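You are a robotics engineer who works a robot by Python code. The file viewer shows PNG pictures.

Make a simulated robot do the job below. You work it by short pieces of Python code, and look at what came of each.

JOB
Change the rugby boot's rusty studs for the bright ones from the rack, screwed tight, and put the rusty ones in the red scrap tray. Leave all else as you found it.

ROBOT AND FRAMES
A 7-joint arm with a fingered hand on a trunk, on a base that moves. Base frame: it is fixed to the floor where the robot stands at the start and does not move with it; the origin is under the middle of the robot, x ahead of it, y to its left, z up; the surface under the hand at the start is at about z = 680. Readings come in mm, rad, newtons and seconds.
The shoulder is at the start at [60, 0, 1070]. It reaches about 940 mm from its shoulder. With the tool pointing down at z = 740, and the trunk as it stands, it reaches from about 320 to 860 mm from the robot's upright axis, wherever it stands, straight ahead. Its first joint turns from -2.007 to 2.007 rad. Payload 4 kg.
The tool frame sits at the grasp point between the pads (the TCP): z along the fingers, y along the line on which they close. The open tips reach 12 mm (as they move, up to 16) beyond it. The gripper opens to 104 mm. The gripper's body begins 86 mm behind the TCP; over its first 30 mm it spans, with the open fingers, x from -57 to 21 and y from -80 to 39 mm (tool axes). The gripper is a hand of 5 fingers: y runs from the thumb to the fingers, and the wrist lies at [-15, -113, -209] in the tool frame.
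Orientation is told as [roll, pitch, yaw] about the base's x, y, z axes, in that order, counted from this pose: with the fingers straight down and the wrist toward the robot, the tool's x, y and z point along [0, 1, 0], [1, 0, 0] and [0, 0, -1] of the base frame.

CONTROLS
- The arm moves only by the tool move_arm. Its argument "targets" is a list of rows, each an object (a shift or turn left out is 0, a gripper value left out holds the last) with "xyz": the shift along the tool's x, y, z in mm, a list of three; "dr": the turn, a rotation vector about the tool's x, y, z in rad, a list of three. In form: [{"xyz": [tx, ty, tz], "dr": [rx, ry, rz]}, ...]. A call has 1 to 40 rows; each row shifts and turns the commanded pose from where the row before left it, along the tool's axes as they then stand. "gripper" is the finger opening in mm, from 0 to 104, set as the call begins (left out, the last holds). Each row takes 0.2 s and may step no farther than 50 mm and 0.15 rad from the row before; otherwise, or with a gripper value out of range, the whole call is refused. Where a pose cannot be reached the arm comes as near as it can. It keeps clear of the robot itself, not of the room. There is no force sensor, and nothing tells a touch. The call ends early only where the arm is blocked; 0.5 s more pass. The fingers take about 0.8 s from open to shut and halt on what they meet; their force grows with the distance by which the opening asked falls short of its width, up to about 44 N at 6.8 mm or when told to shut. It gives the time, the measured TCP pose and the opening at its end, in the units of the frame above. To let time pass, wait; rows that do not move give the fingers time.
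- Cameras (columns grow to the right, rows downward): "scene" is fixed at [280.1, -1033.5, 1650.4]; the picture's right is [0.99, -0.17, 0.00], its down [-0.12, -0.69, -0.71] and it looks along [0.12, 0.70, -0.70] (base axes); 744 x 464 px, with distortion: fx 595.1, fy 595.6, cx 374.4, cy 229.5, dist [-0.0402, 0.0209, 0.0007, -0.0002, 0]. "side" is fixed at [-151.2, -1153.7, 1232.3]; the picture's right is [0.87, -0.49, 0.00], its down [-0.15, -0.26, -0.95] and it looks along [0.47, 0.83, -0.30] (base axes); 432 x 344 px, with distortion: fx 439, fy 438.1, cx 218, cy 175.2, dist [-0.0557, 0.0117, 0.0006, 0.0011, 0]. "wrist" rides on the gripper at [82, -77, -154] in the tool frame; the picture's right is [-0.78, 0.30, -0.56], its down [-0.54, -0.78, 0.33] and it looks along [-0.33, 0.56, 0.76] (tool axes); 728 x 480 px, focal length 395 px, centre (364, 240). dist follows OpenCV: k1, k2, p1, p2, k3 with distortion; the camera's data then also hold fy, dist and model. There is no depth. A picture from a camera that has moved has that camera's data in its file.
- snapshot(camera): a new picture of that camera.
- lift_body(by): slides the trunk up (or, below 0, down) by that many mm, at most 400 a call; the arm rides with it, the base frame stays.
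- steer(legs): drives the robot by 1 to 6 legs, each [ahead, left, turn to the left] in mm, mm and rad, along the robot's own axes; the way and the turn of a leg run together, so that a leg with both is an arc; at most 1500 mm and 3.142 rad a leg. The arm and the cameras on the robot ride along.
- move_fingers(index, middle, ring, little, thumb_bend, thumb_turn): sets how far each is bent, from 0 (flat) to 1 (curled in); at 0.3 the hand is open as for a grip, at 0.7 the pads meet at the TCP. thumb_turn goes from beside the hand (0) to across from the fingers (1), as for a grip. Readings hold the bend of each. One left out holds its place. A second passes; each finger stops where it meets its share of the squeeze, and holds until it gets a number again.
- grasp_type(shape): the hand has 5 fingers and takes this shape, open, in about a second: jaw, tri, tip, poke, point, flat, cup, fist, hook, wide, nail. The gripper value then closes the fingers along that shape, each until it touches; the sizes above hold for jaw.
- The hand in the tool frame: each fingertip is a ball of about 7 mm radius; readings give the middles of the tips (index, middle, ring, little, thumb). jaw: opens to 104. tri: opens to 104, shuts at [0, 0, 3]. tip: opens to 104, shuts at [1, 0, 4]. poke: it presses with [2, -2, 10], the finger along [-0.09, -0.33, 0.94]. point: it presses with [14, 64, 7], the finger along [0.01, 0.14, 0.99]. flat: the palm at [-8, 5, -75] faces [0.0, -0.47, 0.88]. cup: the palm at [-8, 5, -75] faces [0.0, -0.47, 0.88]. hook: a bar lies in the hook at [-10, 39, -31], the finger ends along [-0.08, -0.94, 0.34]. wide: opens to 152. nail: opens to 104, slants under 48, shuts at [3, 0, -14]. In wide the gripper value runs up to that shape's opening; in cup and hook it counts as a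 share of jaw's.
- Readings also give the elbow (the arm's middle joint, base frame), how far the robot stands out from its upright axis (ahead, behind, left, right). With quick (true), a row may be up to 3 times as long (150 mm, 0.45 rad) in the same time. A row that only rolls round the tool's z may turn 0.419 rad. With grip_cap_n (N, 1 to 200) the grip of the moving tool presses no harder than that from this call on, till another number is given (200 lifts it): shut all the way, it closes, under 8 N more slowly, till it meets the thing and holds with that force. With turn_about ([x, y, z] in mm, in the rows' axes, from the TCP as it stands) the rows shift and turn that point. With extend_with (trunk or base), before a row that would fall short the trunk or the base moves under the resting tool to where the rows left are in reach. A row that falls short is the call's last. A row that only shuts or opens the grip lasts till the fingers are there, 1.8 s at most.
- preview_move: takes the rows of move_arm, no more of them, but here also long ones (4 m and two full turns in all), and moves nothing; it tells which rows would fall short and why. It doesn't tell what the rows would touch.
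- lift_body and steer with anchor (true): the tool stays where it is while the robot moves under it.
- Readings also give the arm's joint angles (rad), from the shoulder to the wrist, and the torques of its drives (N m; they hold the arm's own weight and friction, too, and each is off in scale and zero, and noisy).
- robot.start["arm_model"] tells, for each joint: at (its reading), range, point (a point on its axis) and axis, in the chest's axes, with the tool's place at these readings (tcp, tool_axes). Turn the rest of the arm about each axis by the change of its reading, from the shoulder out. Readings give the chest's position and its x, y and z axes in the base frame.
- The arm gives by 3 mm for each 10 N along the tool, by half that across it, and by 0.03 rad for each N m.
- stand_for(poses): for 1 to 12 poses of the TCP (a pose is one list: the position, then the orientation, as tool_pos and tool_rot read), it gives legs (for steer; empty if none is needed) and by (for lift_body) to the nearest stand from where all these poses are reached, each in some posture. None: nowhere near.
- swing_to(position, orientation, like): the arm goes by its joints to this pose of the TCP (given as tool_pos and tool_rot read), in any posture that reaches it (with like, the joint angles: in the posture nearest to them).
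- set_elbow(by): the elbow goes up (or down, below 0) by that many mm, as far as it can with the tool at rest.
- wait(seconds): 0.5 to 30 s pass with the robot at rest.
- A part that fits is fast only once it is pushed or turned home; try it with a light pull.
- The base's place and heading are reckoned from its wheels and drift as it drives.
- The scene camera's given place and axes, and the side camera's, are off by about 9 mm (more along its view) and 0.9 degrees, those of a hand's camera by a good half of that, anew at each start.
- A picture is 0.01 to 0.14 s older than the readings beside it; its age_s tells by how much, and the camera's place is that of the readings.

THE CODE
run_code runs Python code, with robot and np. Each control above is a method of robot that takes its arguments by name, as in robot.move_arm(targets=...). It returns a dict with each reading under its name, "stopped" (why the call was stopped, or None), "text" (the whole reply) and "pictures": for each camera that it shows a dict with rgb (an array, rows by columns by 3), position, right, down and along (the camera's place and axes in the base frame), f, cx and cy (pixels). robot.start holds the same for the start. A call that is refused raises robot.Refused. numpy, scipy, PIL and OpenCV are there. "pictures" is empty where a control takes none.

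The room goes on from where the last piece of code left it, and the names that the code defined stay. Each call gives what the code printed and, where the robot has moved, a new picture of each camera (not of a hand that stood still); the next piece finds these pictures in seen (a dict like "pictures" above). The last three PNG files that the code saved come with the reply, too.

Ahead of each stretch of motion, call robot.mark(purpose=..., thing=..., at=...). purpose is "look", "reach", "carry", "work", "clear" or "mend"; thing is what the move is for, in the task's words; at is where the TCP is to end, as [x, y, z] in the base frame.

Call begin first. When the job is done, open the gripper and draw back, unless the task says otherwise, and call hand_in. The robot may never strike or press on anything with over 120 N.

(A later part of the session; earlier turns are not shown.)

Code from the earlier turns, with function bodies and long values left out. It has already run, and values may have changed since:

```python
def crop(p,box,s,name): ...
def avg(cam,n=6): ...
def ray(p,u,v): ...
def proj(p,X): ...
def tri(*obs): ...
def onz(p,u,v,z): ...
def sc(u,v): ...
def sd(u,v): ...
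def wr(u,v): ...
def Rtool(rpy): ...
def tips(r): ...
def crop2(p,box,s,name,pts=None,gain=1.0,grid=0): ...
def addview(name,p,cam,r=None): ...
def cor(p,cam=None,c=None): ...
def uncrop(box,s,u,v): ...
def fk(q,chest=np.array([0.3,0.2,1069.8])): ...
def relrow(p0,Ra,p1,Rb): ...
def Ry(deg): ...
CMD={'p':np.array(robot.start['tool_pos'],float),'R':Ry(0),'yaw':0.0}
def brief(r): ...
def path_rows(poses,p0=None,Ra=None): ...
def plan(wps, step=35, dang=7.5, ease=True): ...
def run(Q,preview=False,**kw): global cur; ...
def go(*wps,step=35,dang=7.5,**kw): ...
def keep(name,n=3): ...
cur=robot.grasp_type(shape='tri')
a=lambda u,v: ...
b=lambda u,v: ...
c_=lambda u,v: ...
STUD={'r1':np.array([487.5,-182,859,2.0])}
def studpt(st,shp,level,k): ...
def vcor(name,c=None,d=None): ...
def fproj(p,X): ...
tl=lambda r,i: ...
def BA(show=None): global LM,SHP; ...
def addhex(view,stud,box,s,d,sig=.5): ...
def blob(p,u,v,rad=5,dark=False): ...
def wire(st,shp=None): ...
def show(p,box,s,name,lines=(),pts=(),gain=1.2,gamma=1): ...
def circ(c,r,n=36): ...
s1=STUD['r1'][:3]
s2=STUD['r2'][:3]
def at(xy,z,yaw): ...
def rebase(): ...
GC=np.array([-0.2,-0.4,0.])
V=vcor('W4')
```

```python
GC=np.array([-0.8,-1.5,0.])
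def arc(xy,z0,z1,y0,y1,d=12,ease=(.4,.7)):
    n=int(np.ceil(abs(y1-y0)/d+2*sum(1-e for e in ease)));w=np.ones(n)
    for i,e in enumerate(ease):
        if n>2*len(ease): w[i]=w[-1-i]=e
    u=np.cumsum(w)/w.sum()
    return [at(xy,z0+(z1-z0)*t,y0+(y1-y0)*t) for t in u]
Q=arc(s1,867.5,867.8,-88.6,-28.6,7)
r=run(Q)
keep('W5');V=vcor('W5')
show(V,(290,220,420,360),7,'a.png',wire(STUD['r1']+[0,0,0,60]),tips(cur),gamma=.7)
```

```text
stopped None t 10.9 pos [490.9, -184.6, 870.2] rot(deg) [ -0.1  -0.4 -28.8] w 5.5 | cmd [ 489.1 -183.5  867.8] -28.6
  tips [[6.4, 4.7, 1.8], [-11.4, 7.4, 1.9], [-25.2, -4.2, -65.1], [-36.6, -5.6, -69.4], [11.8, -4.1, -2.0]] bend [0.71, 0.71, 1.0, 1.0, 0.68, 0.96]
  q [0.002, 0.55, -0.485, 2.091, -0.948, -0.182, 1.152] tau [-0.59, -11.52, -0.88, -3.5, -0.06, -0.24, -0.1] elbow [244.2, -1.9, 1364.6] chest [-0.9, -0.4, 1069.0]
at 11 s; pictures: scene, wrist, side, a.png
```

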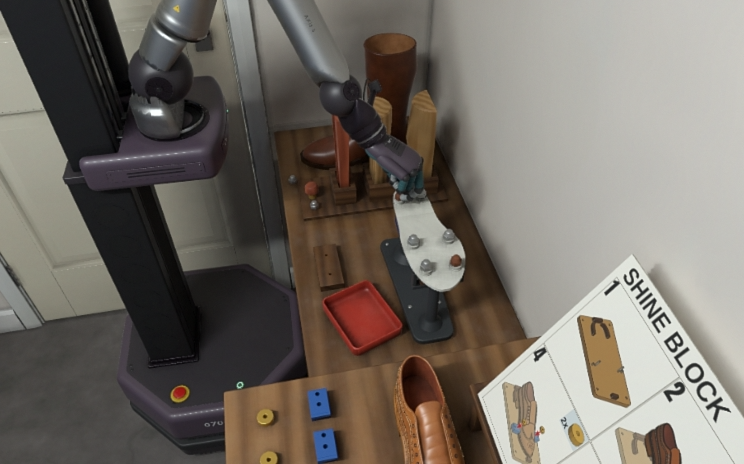

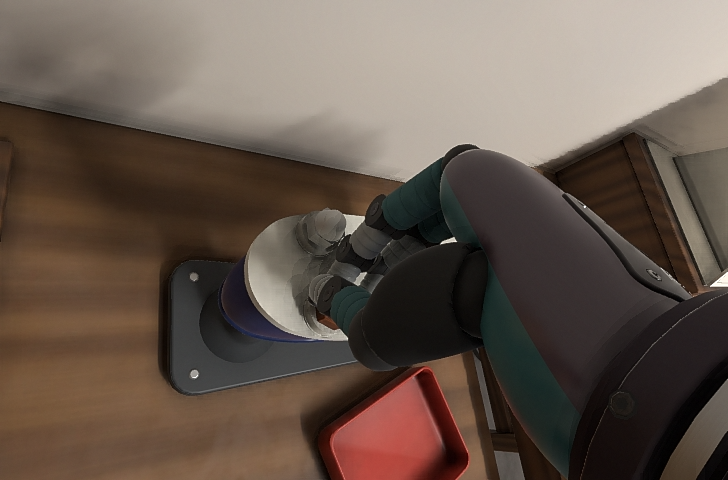

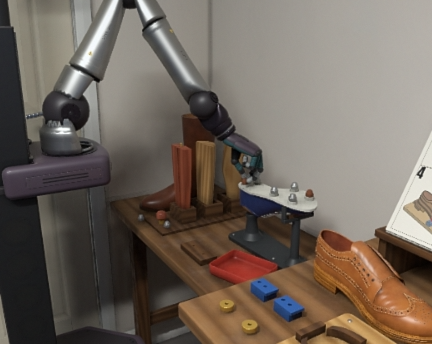

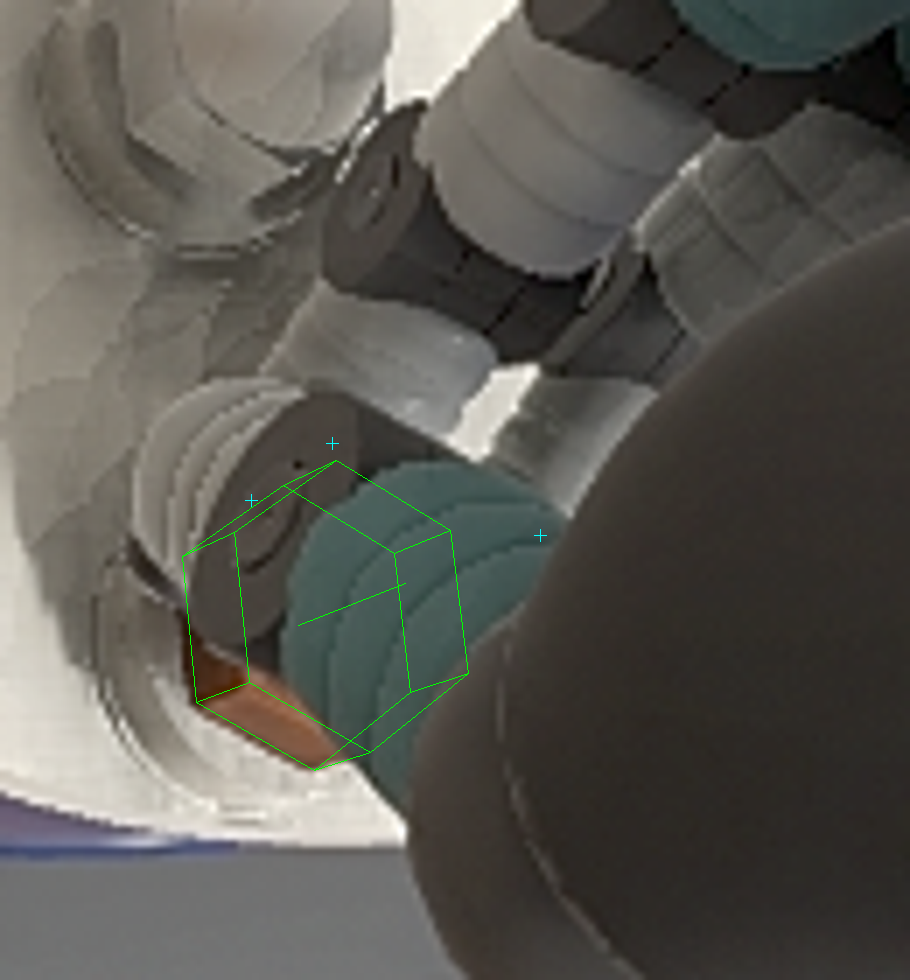

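```python
robot.mark(purpose='mend',thing='regrip the rusty stud at the heel',at=[487,-187,866])
GC=np.array([3.0,-1.0,0.])
r=run([(*CMD['p'],CMD['yaw'])]*1+[at(s1,868,-31),at(s1,866,-33),at(s1,866,-33)],gripper=30)
keep('W6');V=vcor('W6')
show(V,(290,220,420,360),7,'a.png',wire(STUD['r1']),tips(cur),gamma=.7)
print('stud in tool',(s1-np.array(cur['tool_pos']))@Rtool(cur['tool_rot']))
```

```text
stopped None t 12.8 pos [487.6, -187.1, 866.4] rot(deg) [  0.1   0.  -33.1] w 30.3 | cmd [ 486.6 -186.6  866. ] -33.0
  tips [[9.0, 22.0, 2.6], [-9.2, 21.7, 3.8], [-25.4, -7.6, -54.9], [-35.9, -8.2, -61.5], [0.6, -23.3, 3.9]] bend [0.59, 0.58, 0.95, 0.96, 0.59, 1.0]
  q [-0.035, 0.565, -0.513, 2.091, -0.883, -0.15, 1.173] tau [-0.8, -13.1, -2.49, -5.08, 0.22, -0.3, 0.06] elbow [246.8, 5.1, 1367.1] chest [1.2, 0.0, 1069.6]
stud in tool [ 2.90640164 -2.11730993  8.36106845]
at 13 s; pictures: scene, wrist, side, a.png
```

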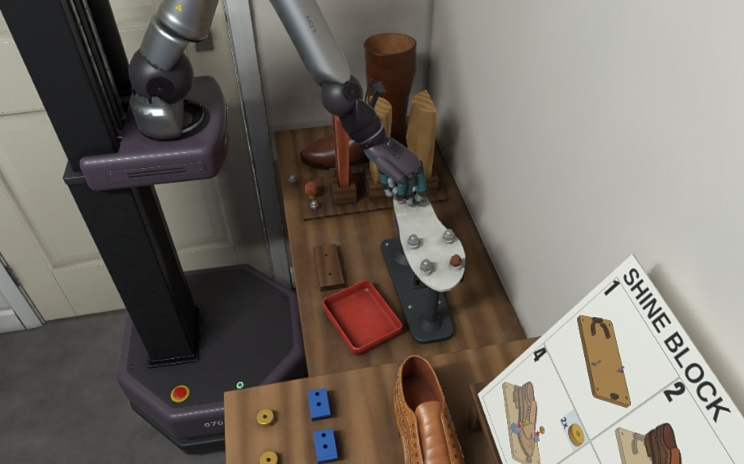

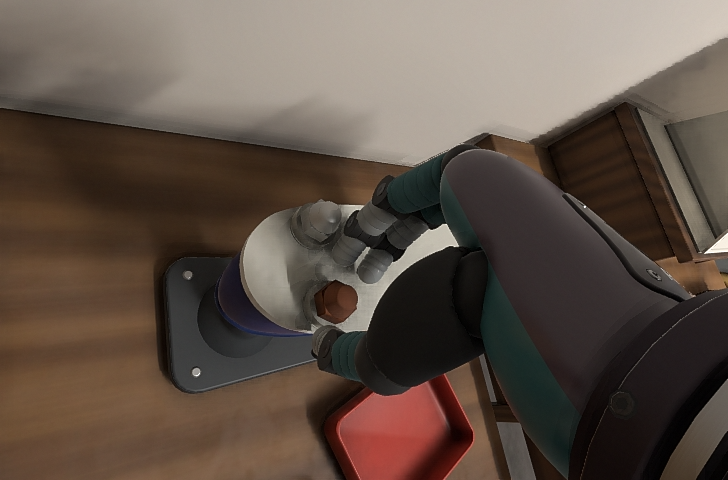

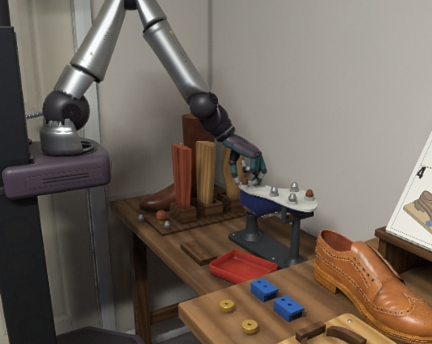

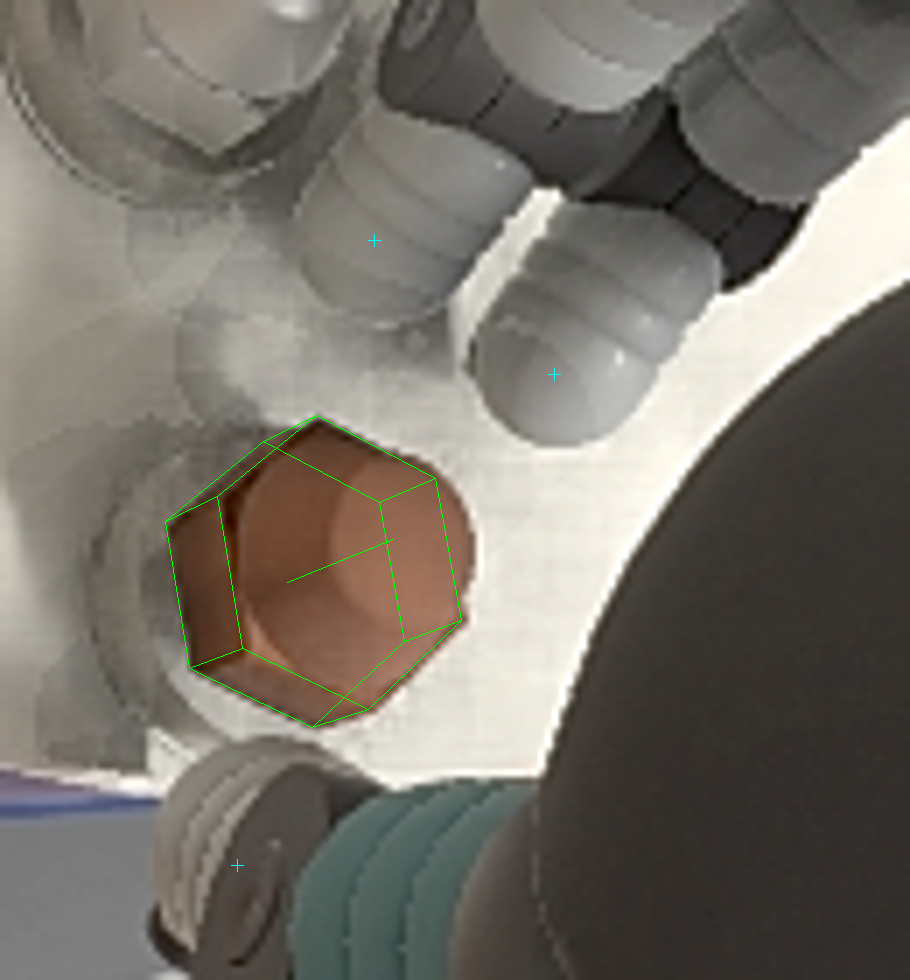

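```python
def rep(st,name,dz=0):
    keep(name);V=vcor(name)
    show(V,(285,230,405,350),7,'a.png' if name[-1] in '0369' else 'b.png' if name[-1] in '147' else 'c.png',wire(st),tips(cur),gamma=.6)
    print('stud in tool',((st[:3]-np.array(cur['tool_pos']))@Rtool(cur['tool_rot'])).round(1))
robot.mark(purpose='work',thing='unscrew the rusty stud at the heel',at=[487,-187,866])
r=run([at(s1,866,-33)]*1,gripper=0);rep(STUD['r1'],'W7')
r=run([at(s1,866,y) for y in (-30,-26,-22,-18)]);rep(STUD['r1'],'W8')
```

```text
stopped None t 14.2 pos [485.9, -187.7, 867.6] rot(deg) [  0.   -0.1 -33.3] w 9.2 | cmd [ 486.6 -186.6  866. ] -33.0
  tips [[8.9, 10.1, 3.7], [-9.0, 5.3, 3.1], [-25.4, -7.0, -57.9], [-35.3, -8.3, -64.1], [-0.2, -14.0, 2.4]] bend [0.66, 0.71, 0.97, 0.98, 0.63, 1.0]
  q [-0.035, 0.562, -0.515, 2.093, -0.883, -0.145, 1.173] tau [-1.42, -11.94, 0.25, -4.51, 0.06, -0.94, 0.11] elbow [243.3, 6.8, 1366.4] chest [0.8, -0.1, 1069.7]
stud in tool [ 4.4 -1.   9.6]
stopped None t 15.8 pos [494.7, -194.4, 870.5] rot(deg) [  0.1  -0.6 -18.3] w 0.0 | cmd [ 487.4 -186.7  866. ] -18.0
  tips [[8.6, -0.8, 2.4], [-9.7, 2.5, 3.6], [-25.3, -4.2, -65.0], [-37.1, -6.1, -69.9], [-0.9, 1.8, -1.0]] bend [0.71, 0.71, 1.0, 1.0, 0.7, 1.0]
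  q [0.159, 0.545, -0.394, 2.063, -1.203, -0.291, 1.173] tau [-3.36, -6.18, 3.44, 5.8, -1.37, -0.6, -0.03] elbow [239.3, -31.5, 1369.4] chest [1.8, -2.2, 1069.1]
stud in tool [  8.1 -10.5  12.3]
at 16 s; pictures: scene, wrist, side, b.png, c.png
```

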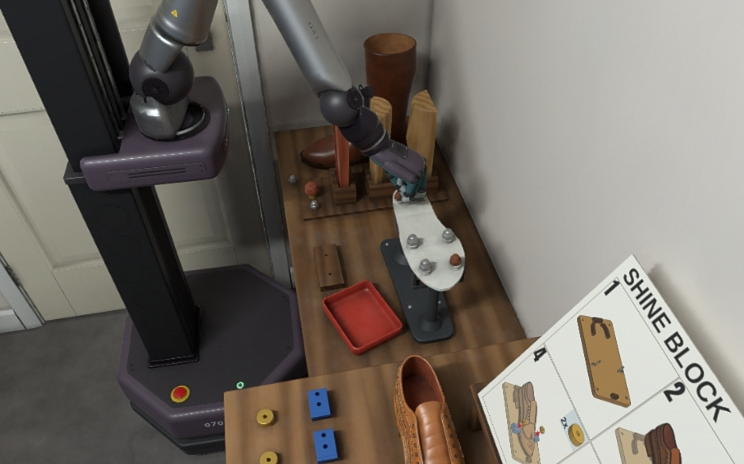

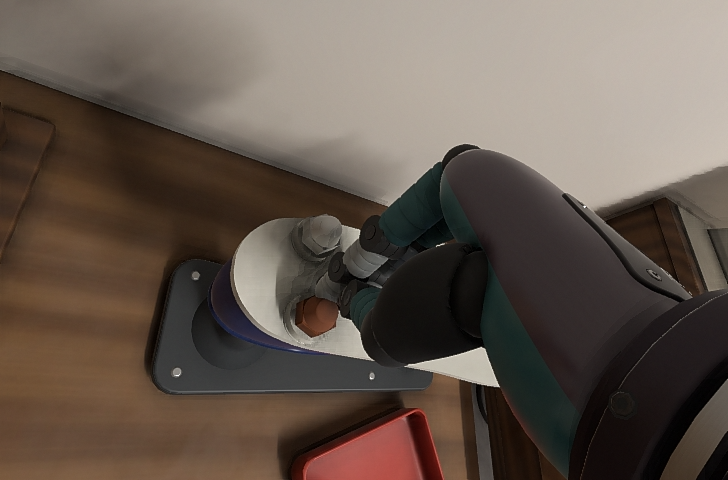

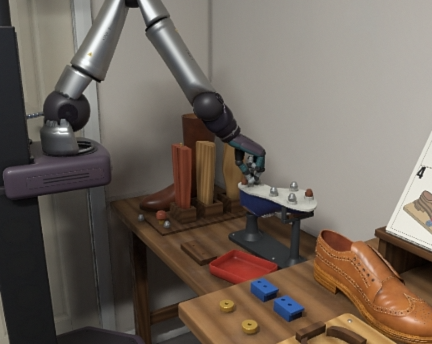

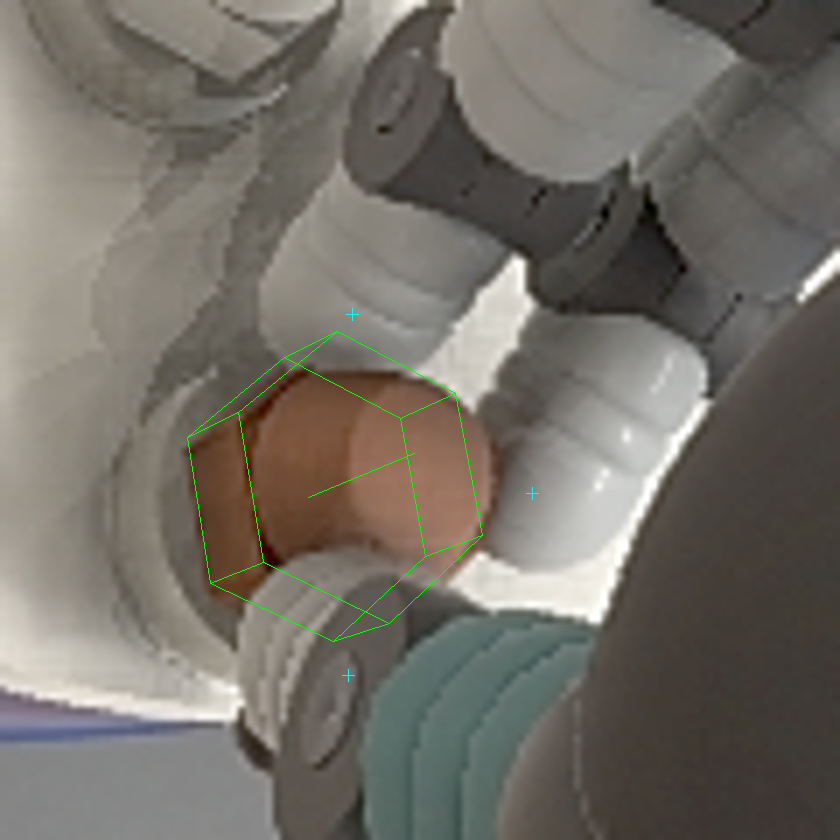

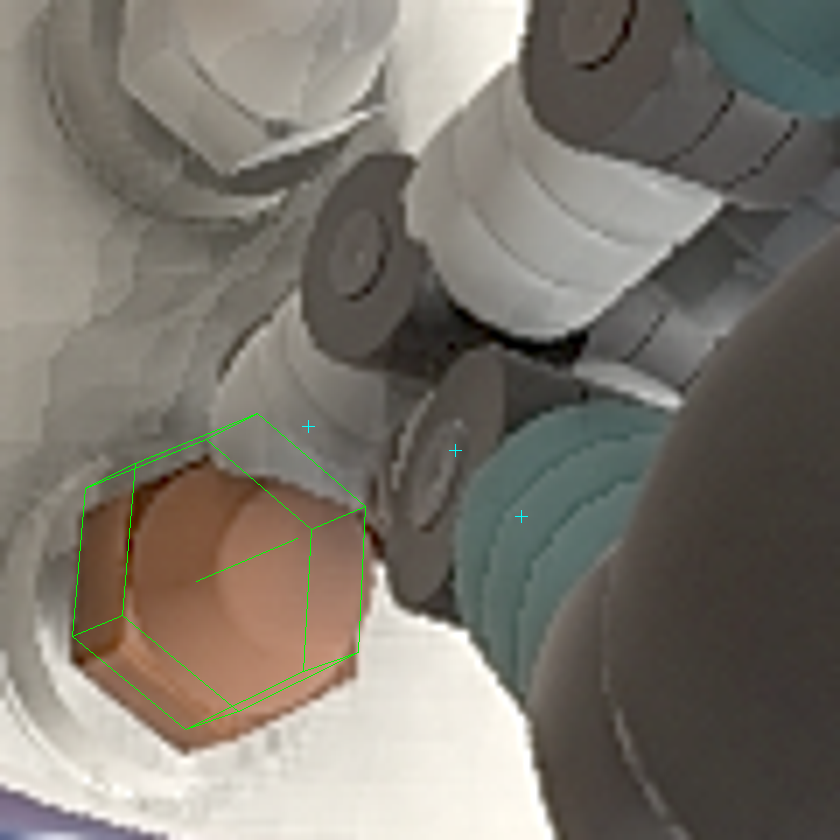

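```python
robot.mark(purpose='mend',thing='free the fingers from the heel stud',at=[495,-195,888])
r=run([(493,-192.5,870,-18),(496,-195,876,-18),(495,-194,888,-18)])
keep('W9');V=vcor('W9')
show(V,(240,240,380,380),6,'a.png',wire(STUD['r1']),tips(cur),gamma=.6)
S1=avg('scene',6);D1=avg('side',8)
show(cor(D1,'side'),(225,150,285,210),16,'b.png',wire(STUD['r1']),tips(cur)[[0,1,4]],gamma=.8)
show(cor(S1,'scene'),(380,160,440,220),16,'c.png',wire(STUD['r1']),tips(cur)[[0,1,4]],gamma=.8)
```

```text
stopped None t 17.1 pos [494.3, -195.7, 889.2] rot(deg) [  0.1  -0.1 -17.9] w 0.0 | cmd [ 495. -194.  888.] -18.0
  tips [[7.6, -1.9, 1.7], [-9.2, 0.8, 2.7], [-25.0, -5.0, -64.2], [-37.1, -6.1, -69.9], [-0.2, 2.0, -0.8]] bend [0.72, 0.72, 1.0, 1.0, 0.73, 1.0]
  q [0.218, 0.496, -0.328, 2.039, -1.482, -0.244, 1.415] tau [-0.6, -14.19, -1.28, -5.28, 0.15, -0.25, 0.03] elbow [221.0, -34.0, 1377.5] chest [1.0, -0.4, 1069.9]
at 17 s; pictures: scene, wrist, side, a.png, b.png, c.png
```

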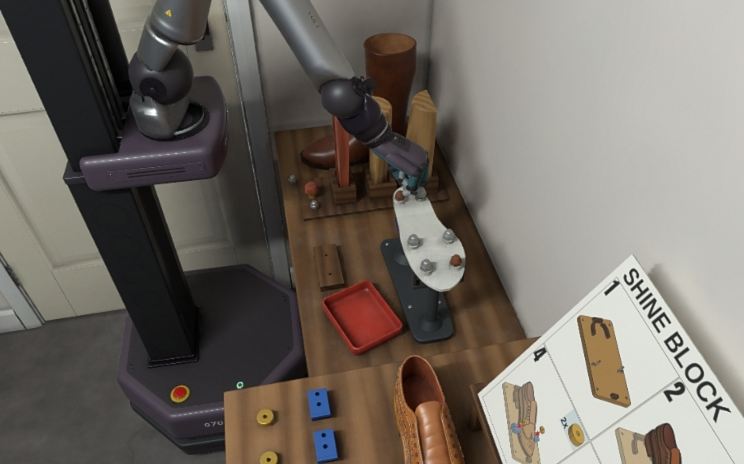

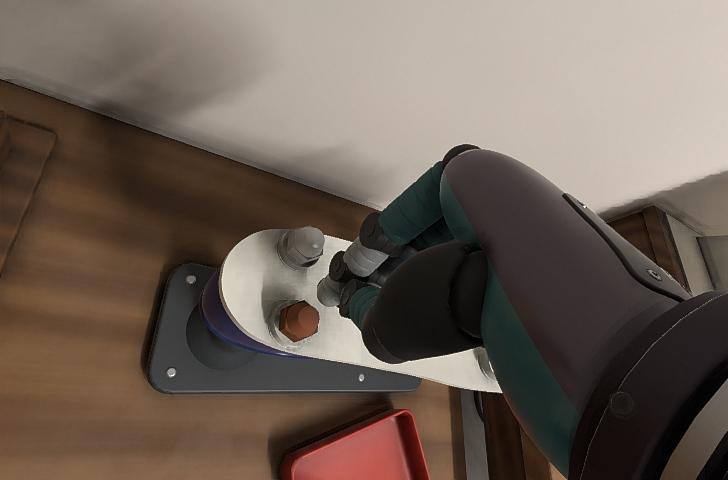

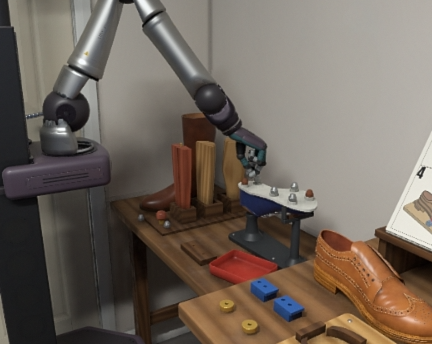

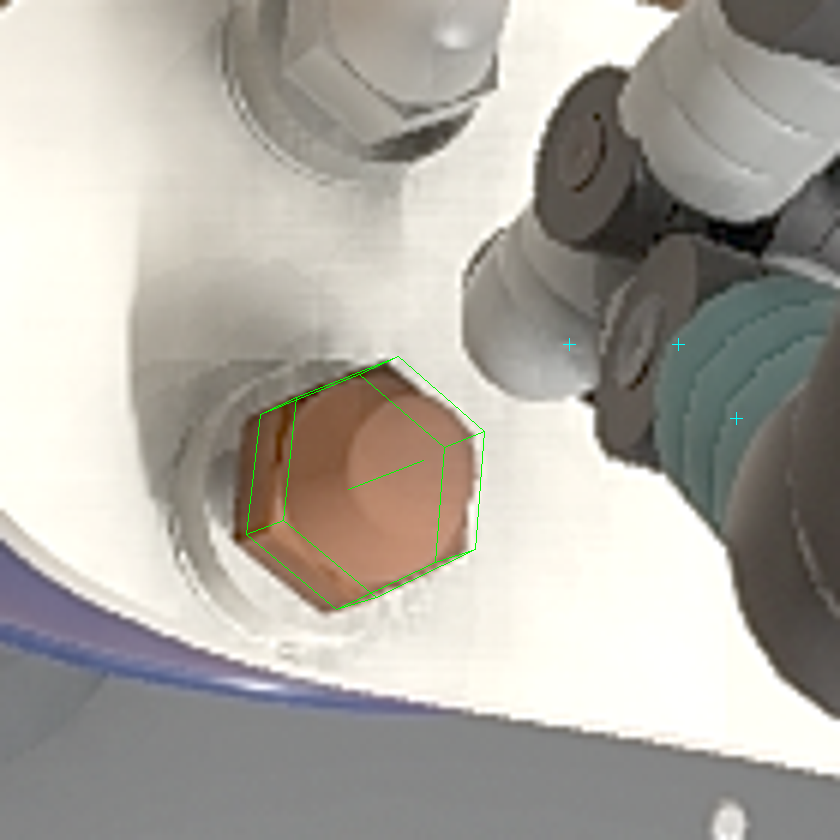

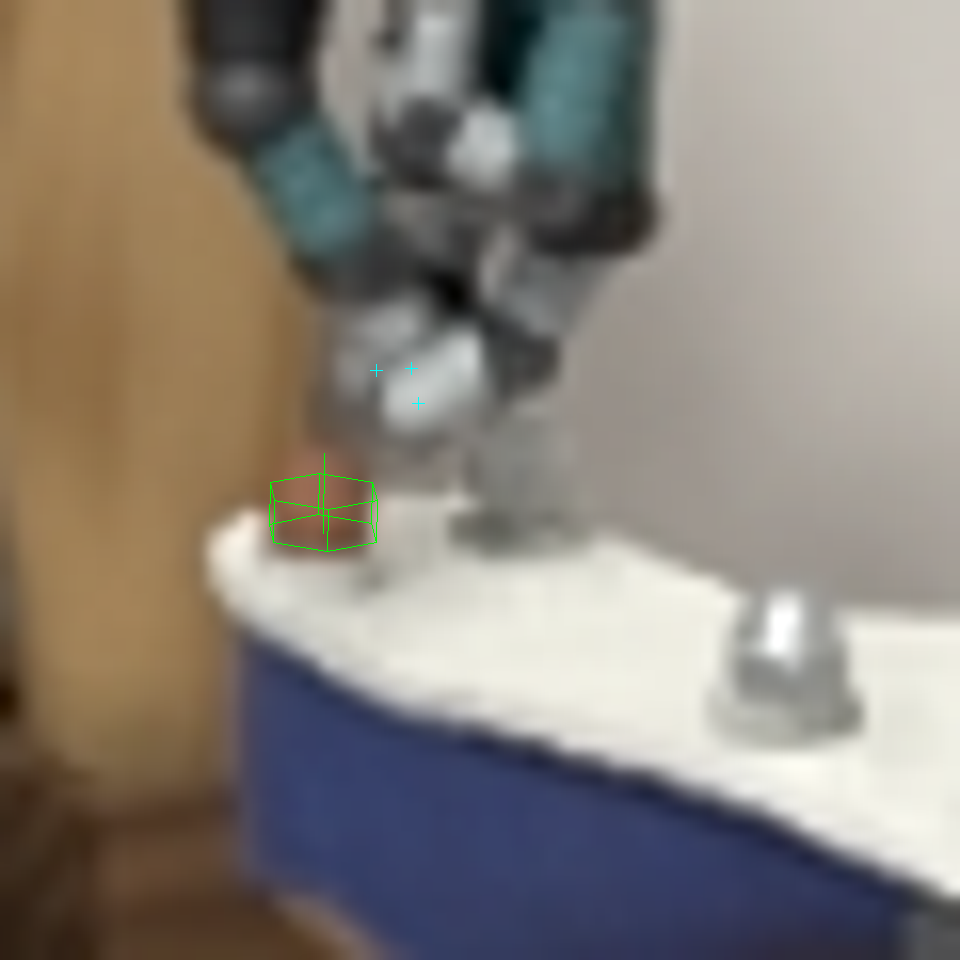

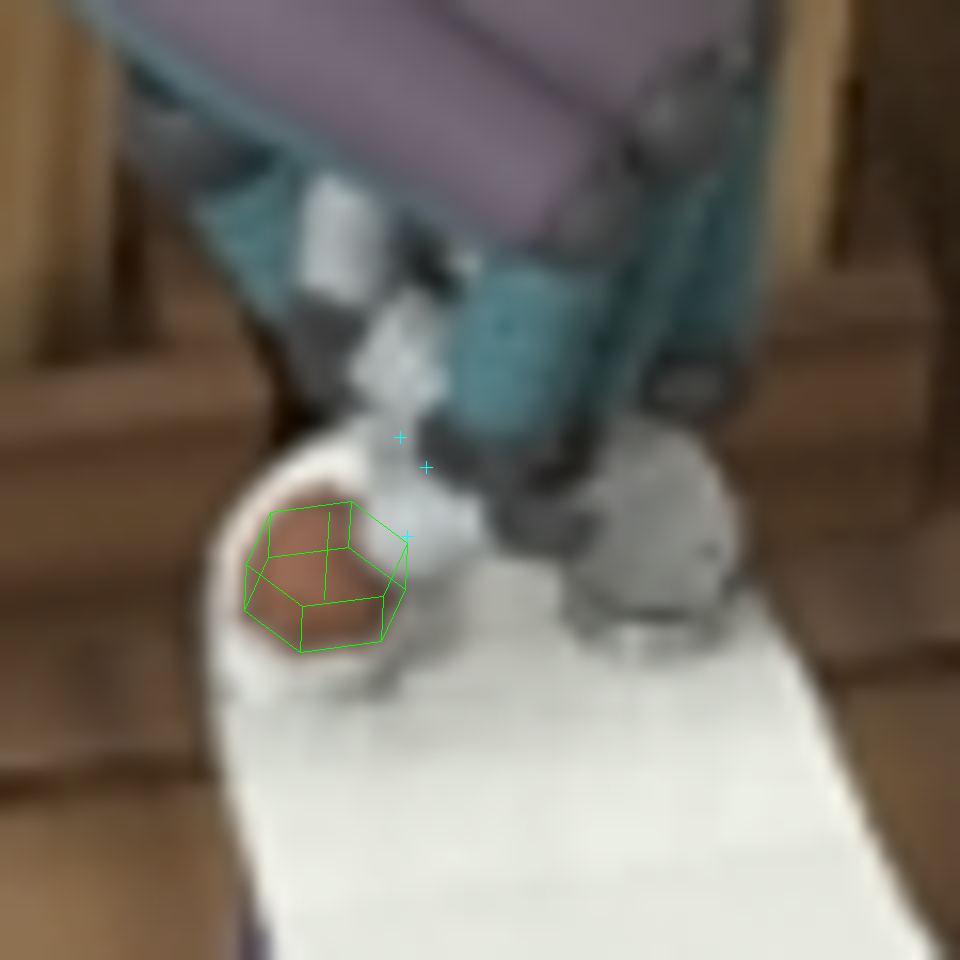

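```python
robot.mark(purpose='mend',thing='regrip the rusty stud at the heel, lower',at=[488,-184,863])
GC=np.array([0.3,-1.0,0.])
CMD['p']=CMD['p']+np.array([0.5,-0.5,0.7])   # mean offset of the last free readings
r=run([at(s1+[4,-6,0],888,-22),at(s1,885,-27),at(s1,875,-28.6),at(s1,866,-28.6),at(s1,863,-28.6)],gripper=30)
rep(STUD['r1'],'W10')
D2=avg('side',8)
show(cor(D2,'side'),(225,150,285,210),16,'b.png',wire(STUD['r1']),tips(cur)[[0,1,4]],gamma=.8)
```

```text
stopped None t 18.8 pos [489.0, -184.5, 863.6] rot(deg) [  0.3   0.  -28.5] w 29.5 | cmd [ 488.2 -184.2  863. ] -28.6
  tips [[7.6, 20.7, 4.0], [-8.4, 21.9, 4.4], [-25.1, -7.1, -54.2], [-35.6, -8.0, -62.6], [-0.1, -22.6, 3.7]] bend [0.59, 0.58, 0.95, 0.96, 0.58, 1.0]
  q [-0.031, 0.581, -0.531, 2.091, -0.99, -0.222, 1.211] tau [-1.51, -12.59, -1.28, -4.38, 0.17, -0.7, -0.07] elbow [252.2, 4.5, 1359.6] chest [0.7, -0.3, 1070.0]
stud in tool [ 0.1 -1.9  5.6]
at 19 s; pictures: scene, wrist, side, a.png, b.png
```

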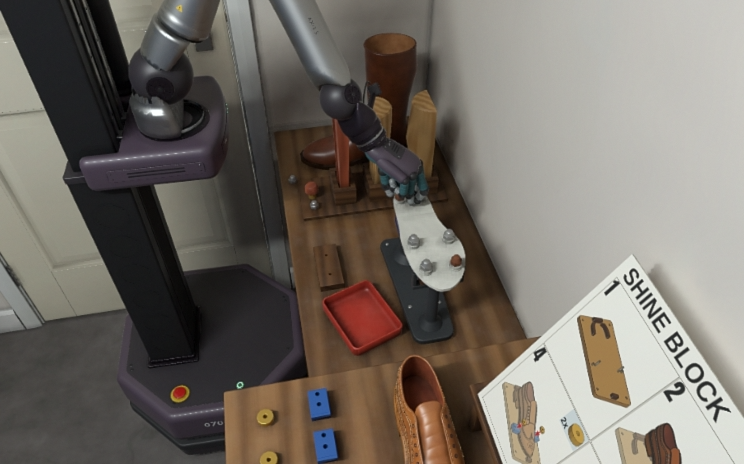

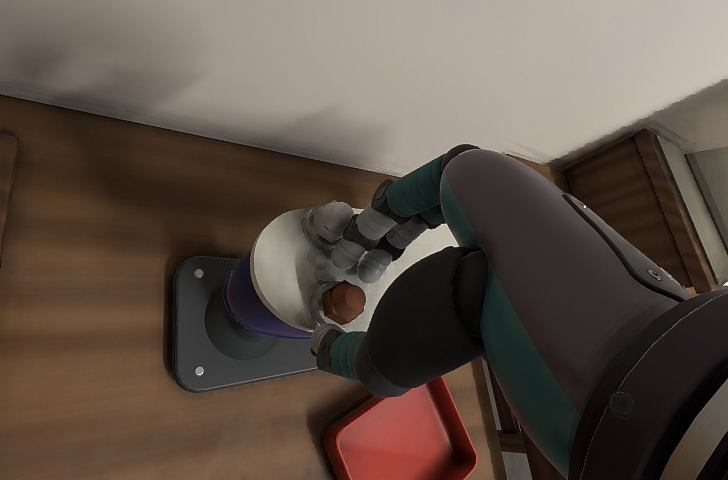

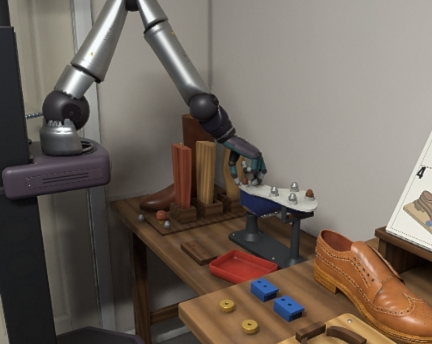

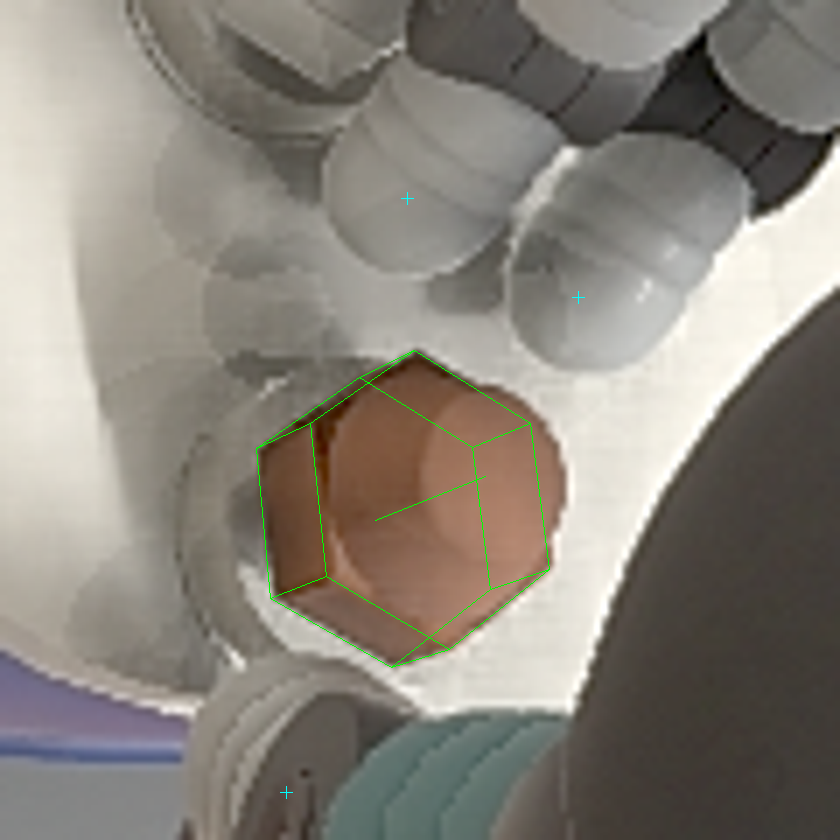

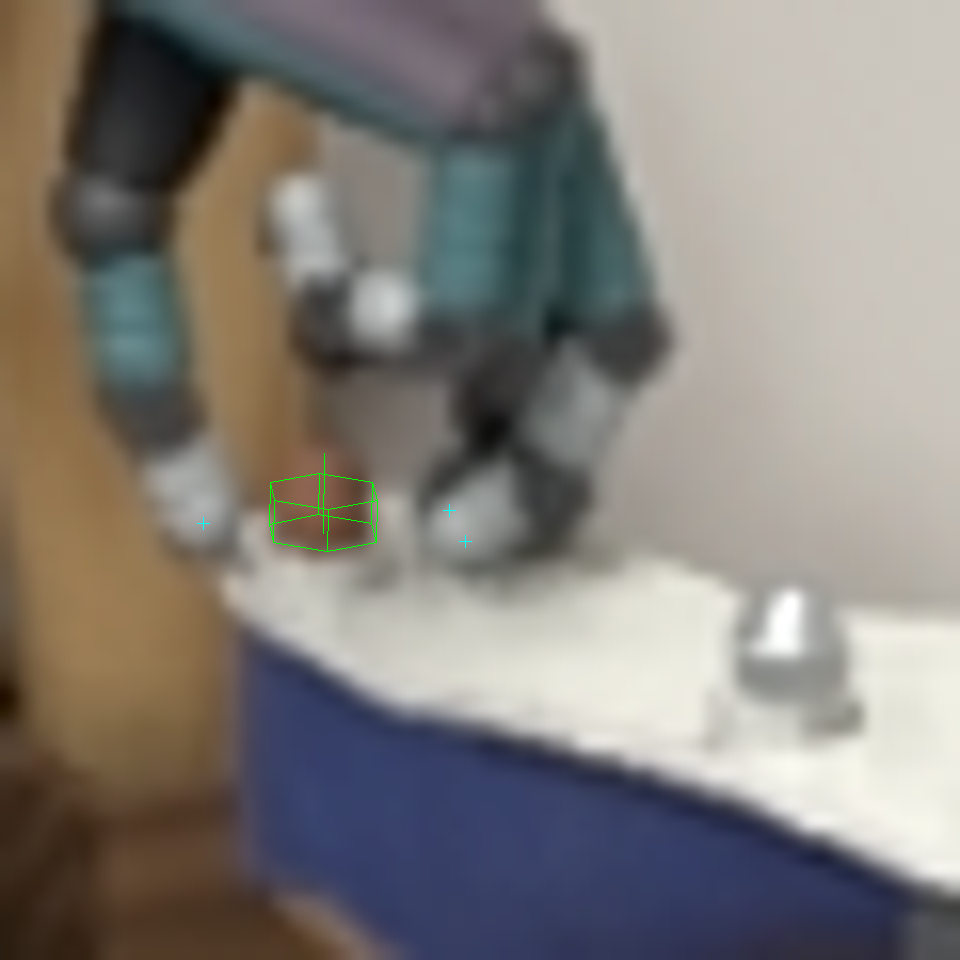

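```python
robot.mark(purpose='work',thing='unscrew the rusty stud at the heel',at=[488,-184,863])
r=run([at(s1,863,-28.6)]*1,gripper=0,grip_cap_n=10);rep(STUD['r1'],'W11')
```

```text
stopped None t 20.0 pos [490.1, -184.2, 863.2] rot(deg) [  0.3   0.1 -28.5] w 13.2 | cmd [ 488.2 -184.2  863. ] -28.6
  tips [[7.7, 8.1, 3.7], [-8.3, 12.1, 4.8], [-24.5, -5.9, -57.7], [-35.5, -8.6, -64.1], [-0.2, -17.3, 3.0]] bend [0.69, 0.66, 0.97, 0.98, 0.62, 1.0]
  q [-0.03, 0.583, -0.529, 2.089, -0.991, -0.22, 1.211] tau [-0.59, -12.89, -2.06, -3.73, 0.05, -0.15, -0.02] elbow [252.2, 4.5, 1359.6] chest [1.2, -0.2, 1070.0]
stud in tool [-0.7 -2.7  5.2]
at 20 s; pictures: scene, wrist, side, b.png
```

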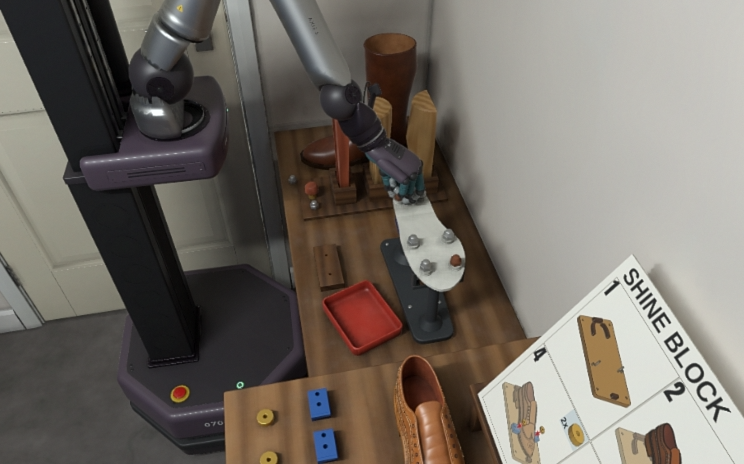

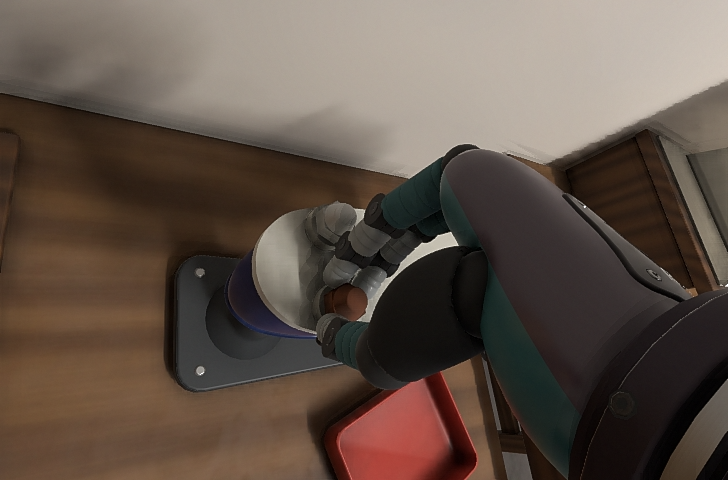

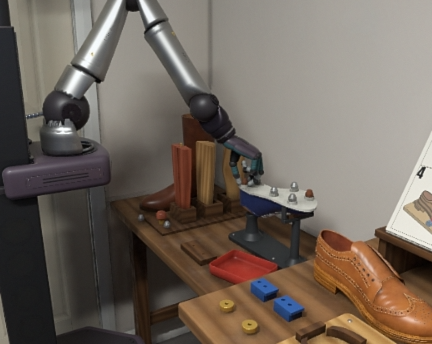

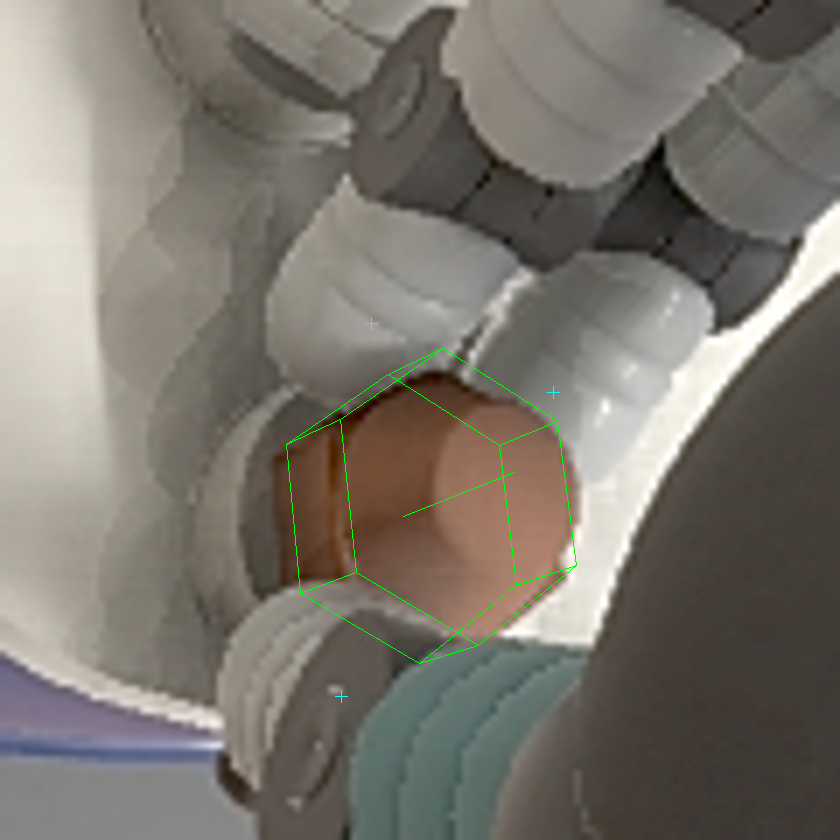

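```python
GC=np.array([0.3,-2.0,0.])
r=run([at(s1,863,-28.6),at(s1,863,-24),at(s1,863,-19)],grip_cap_n=35);rep(STUD['r1'],'W12')
if abs(r['fingertips'][4][0])<5 and r['gripper_width']>10.5:
    r=run([at(s1,863,-14),at(s1,863,-9)]);rep(STUD['r1'],'W14')
```

```text
stopped None t 21.3 pos [490.6, -184.1, 863.2] rot(deg) [ -0.1   0.3 -18.9] w 13.7 | cmd [ 489.2 -184.4  863. ] -19.0
  tips [[7.8, 9.1, 2.9], [-8.7, 10.6, 4.5], [-24.9, -6.0, -59.8], [-35.9, -6.6, -65.0], [0.7, -17.3, 2.9]] bend [0.69, 0.67, 0.98, 0.99, 0.62, 1.0]
  q [0.072, 0.574, -0.466, 2.075, -1.166, -0.305, 1.185] tau [-0.74, -12.38, -1.22, -4.58, 0.16, -0.51, -0.07] elbow [250.4, -14.7, 1363.6] chest [0.8, -0.3, 1070.0]
stud in tool [-0.4 -3.2  5.2]
stopped None t 22.1 pos [490.2, -182.6, 863.1] rot(deg) [-0.2  0.2 -9. ] w 13.1 | cmd [ 489.4 -184.1  863. ] -9.0
  tips [[8.3, 9.0, 4.0], [-8.7, 10.1, 4.1], [-25.1, -6.0, -58.8], [-35.9, -6.6, -65.0], [1.4, -17.6, 3.4]] bend [0.69, 0.68, 0.97, 0.98, 0.62, 1.0]
  q [0.143, 0.579, -0.443, 2.053, -1.337, -0.415, 1.168] tau [0.02, -12.7, -1.76, -4.61, 0.09, -0.15, -0.12] elbow [252.4, -24.2, 1361.6] chest [0.9, -0.2, 1069.9]
stud in tool [-1.3 -2.6  5.1]
at 22 s; pictures: scene, wrist, side, c.png, b.png
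```

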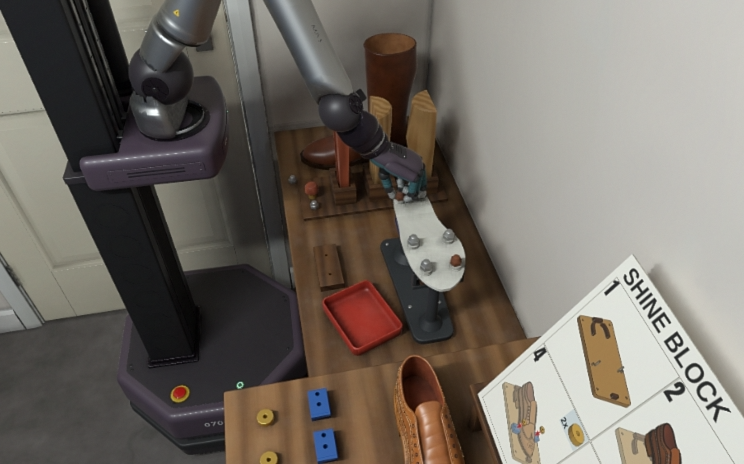

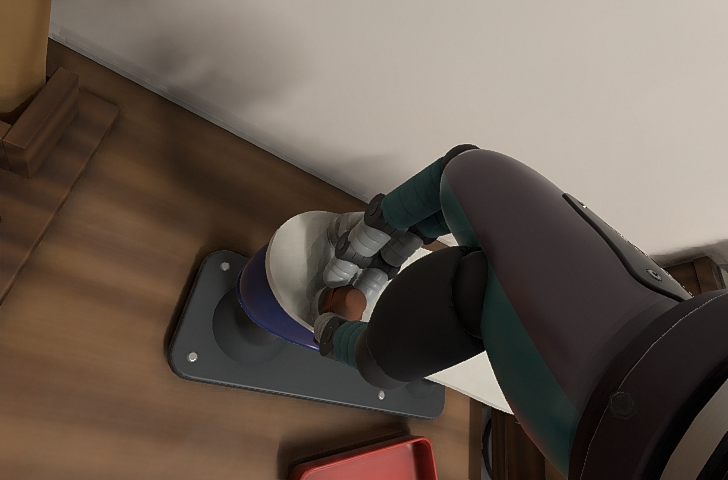

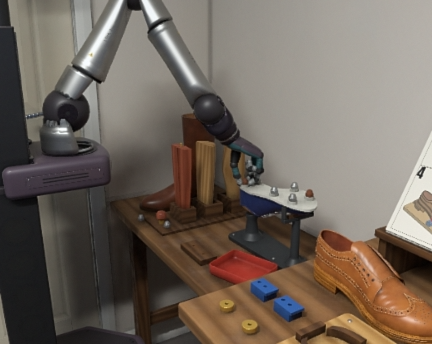

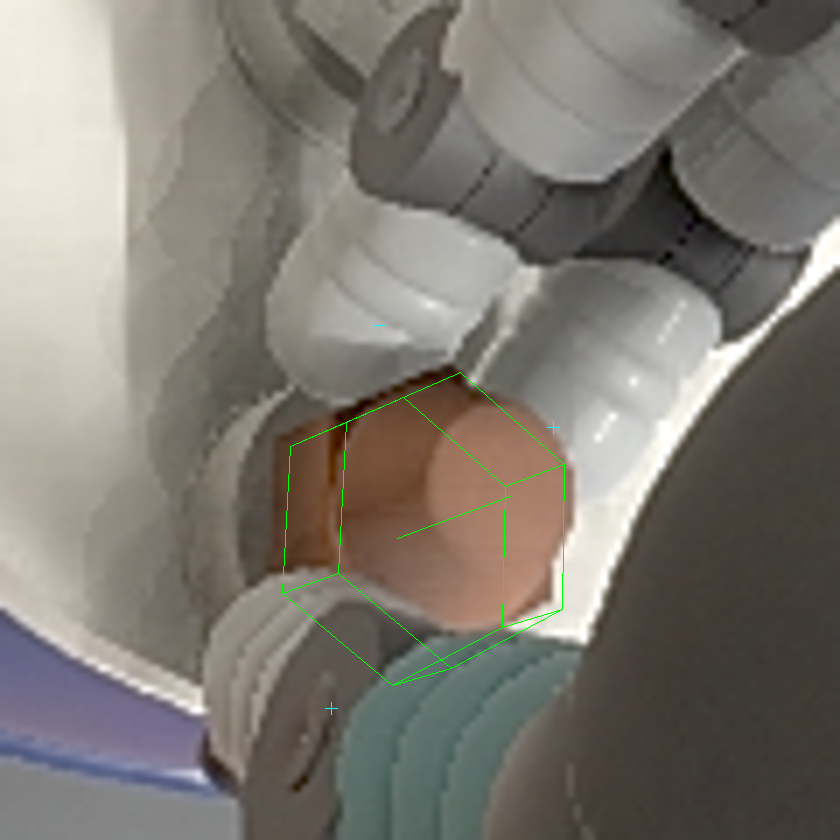

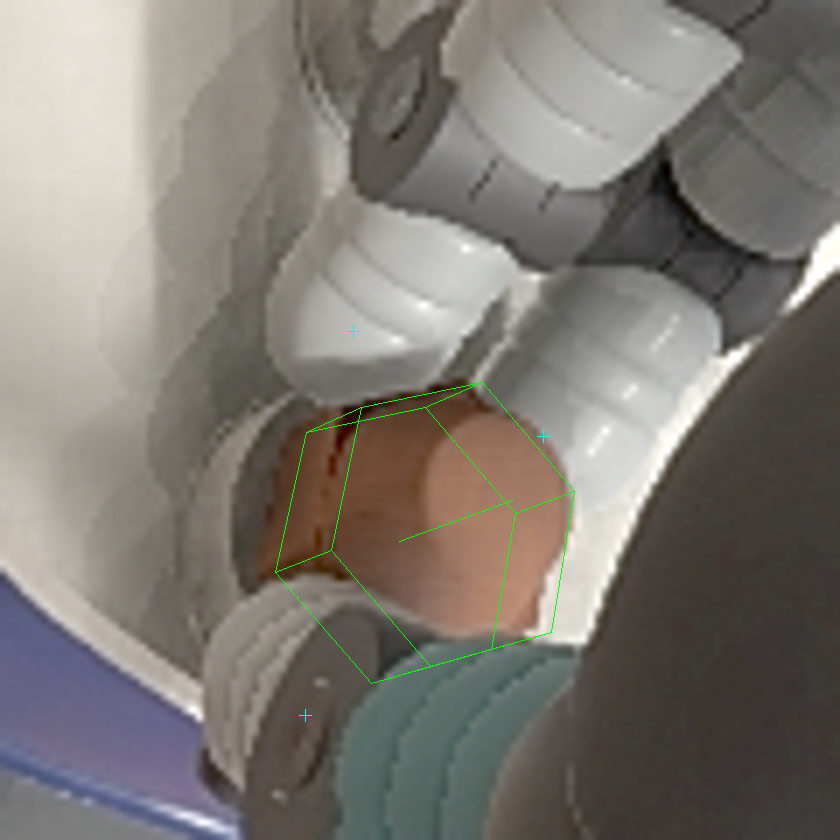

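```python
r=run([at(s1,863,-9)],gripper=0,grip_cap_n=200);rep(STUD['r1'],'W15')
if abs(r['fingertips'][4][0])<5 and r['gripper_width']>10.5:
    r=run([at(s1,863,-5),at(s1,863,0)]);rep(STUD['r1'],'W17')
```

```text
stopped None t 22.6 pos [490.0, -182.6, 863.2] rot(deg) [-0.2  0.2 -9. ] w 12.0 | cmd [ 489.4 -184.1  863. ] -9.0
  tips [[8.3, 9.0, 4.0], [-8.7, 10.1, 4.1], [-25.1, -6.0, -58.8], [-37.5, -7.5, -64.0], [1.4, -17.6, 3.4]] bend [0.69, 0.68, 0.97, 0.98, 0.63, 1.0]
  q [0.143, 0.579, -0.443, 2.051, -1.339, -0.417, 1.168] tau [-0.04, -13.16, -1.97, -4.49, 0.13, 0.02, -0.07] elbow [252.4, -24.2, 1361.6] chest [0.8, -0.1, 1070.0]
stud in tool [-1.3 -2.4  5.2]
stopped None t 23.6 pos [489.5, -182.6, 863.7] rot(deg) [ 0.3  0.  -0.2] w 13.3 | cmd [ 489.4 -183.8  863. ] 0.0
  tips [[8.6, 9.5, 3.5], [-8.7, 10.1, 4.1], [-25.1, -5.9, -59.8], [-36.9, -6.4, -64.7], [1.8, -17.5, 2.3]] bend [0.7, 0.68, 0.97, 0.98, 0.62, 1.0]
  q [0.173, 0.604, -0.464, 2.019, -1.464, -0.545, 1.143] tau [-0.2, -13.43, -2.72, -5.24, 0.21, 0.02, -0.12] elbow [256.7, -36.6, 1355.8] chest [0.9, -0.0, 1070.2]
stud in tool [-0.9 -2.1  5.7]
at 24 s; pictures: scene, wrist, side, c.png, b.png
```

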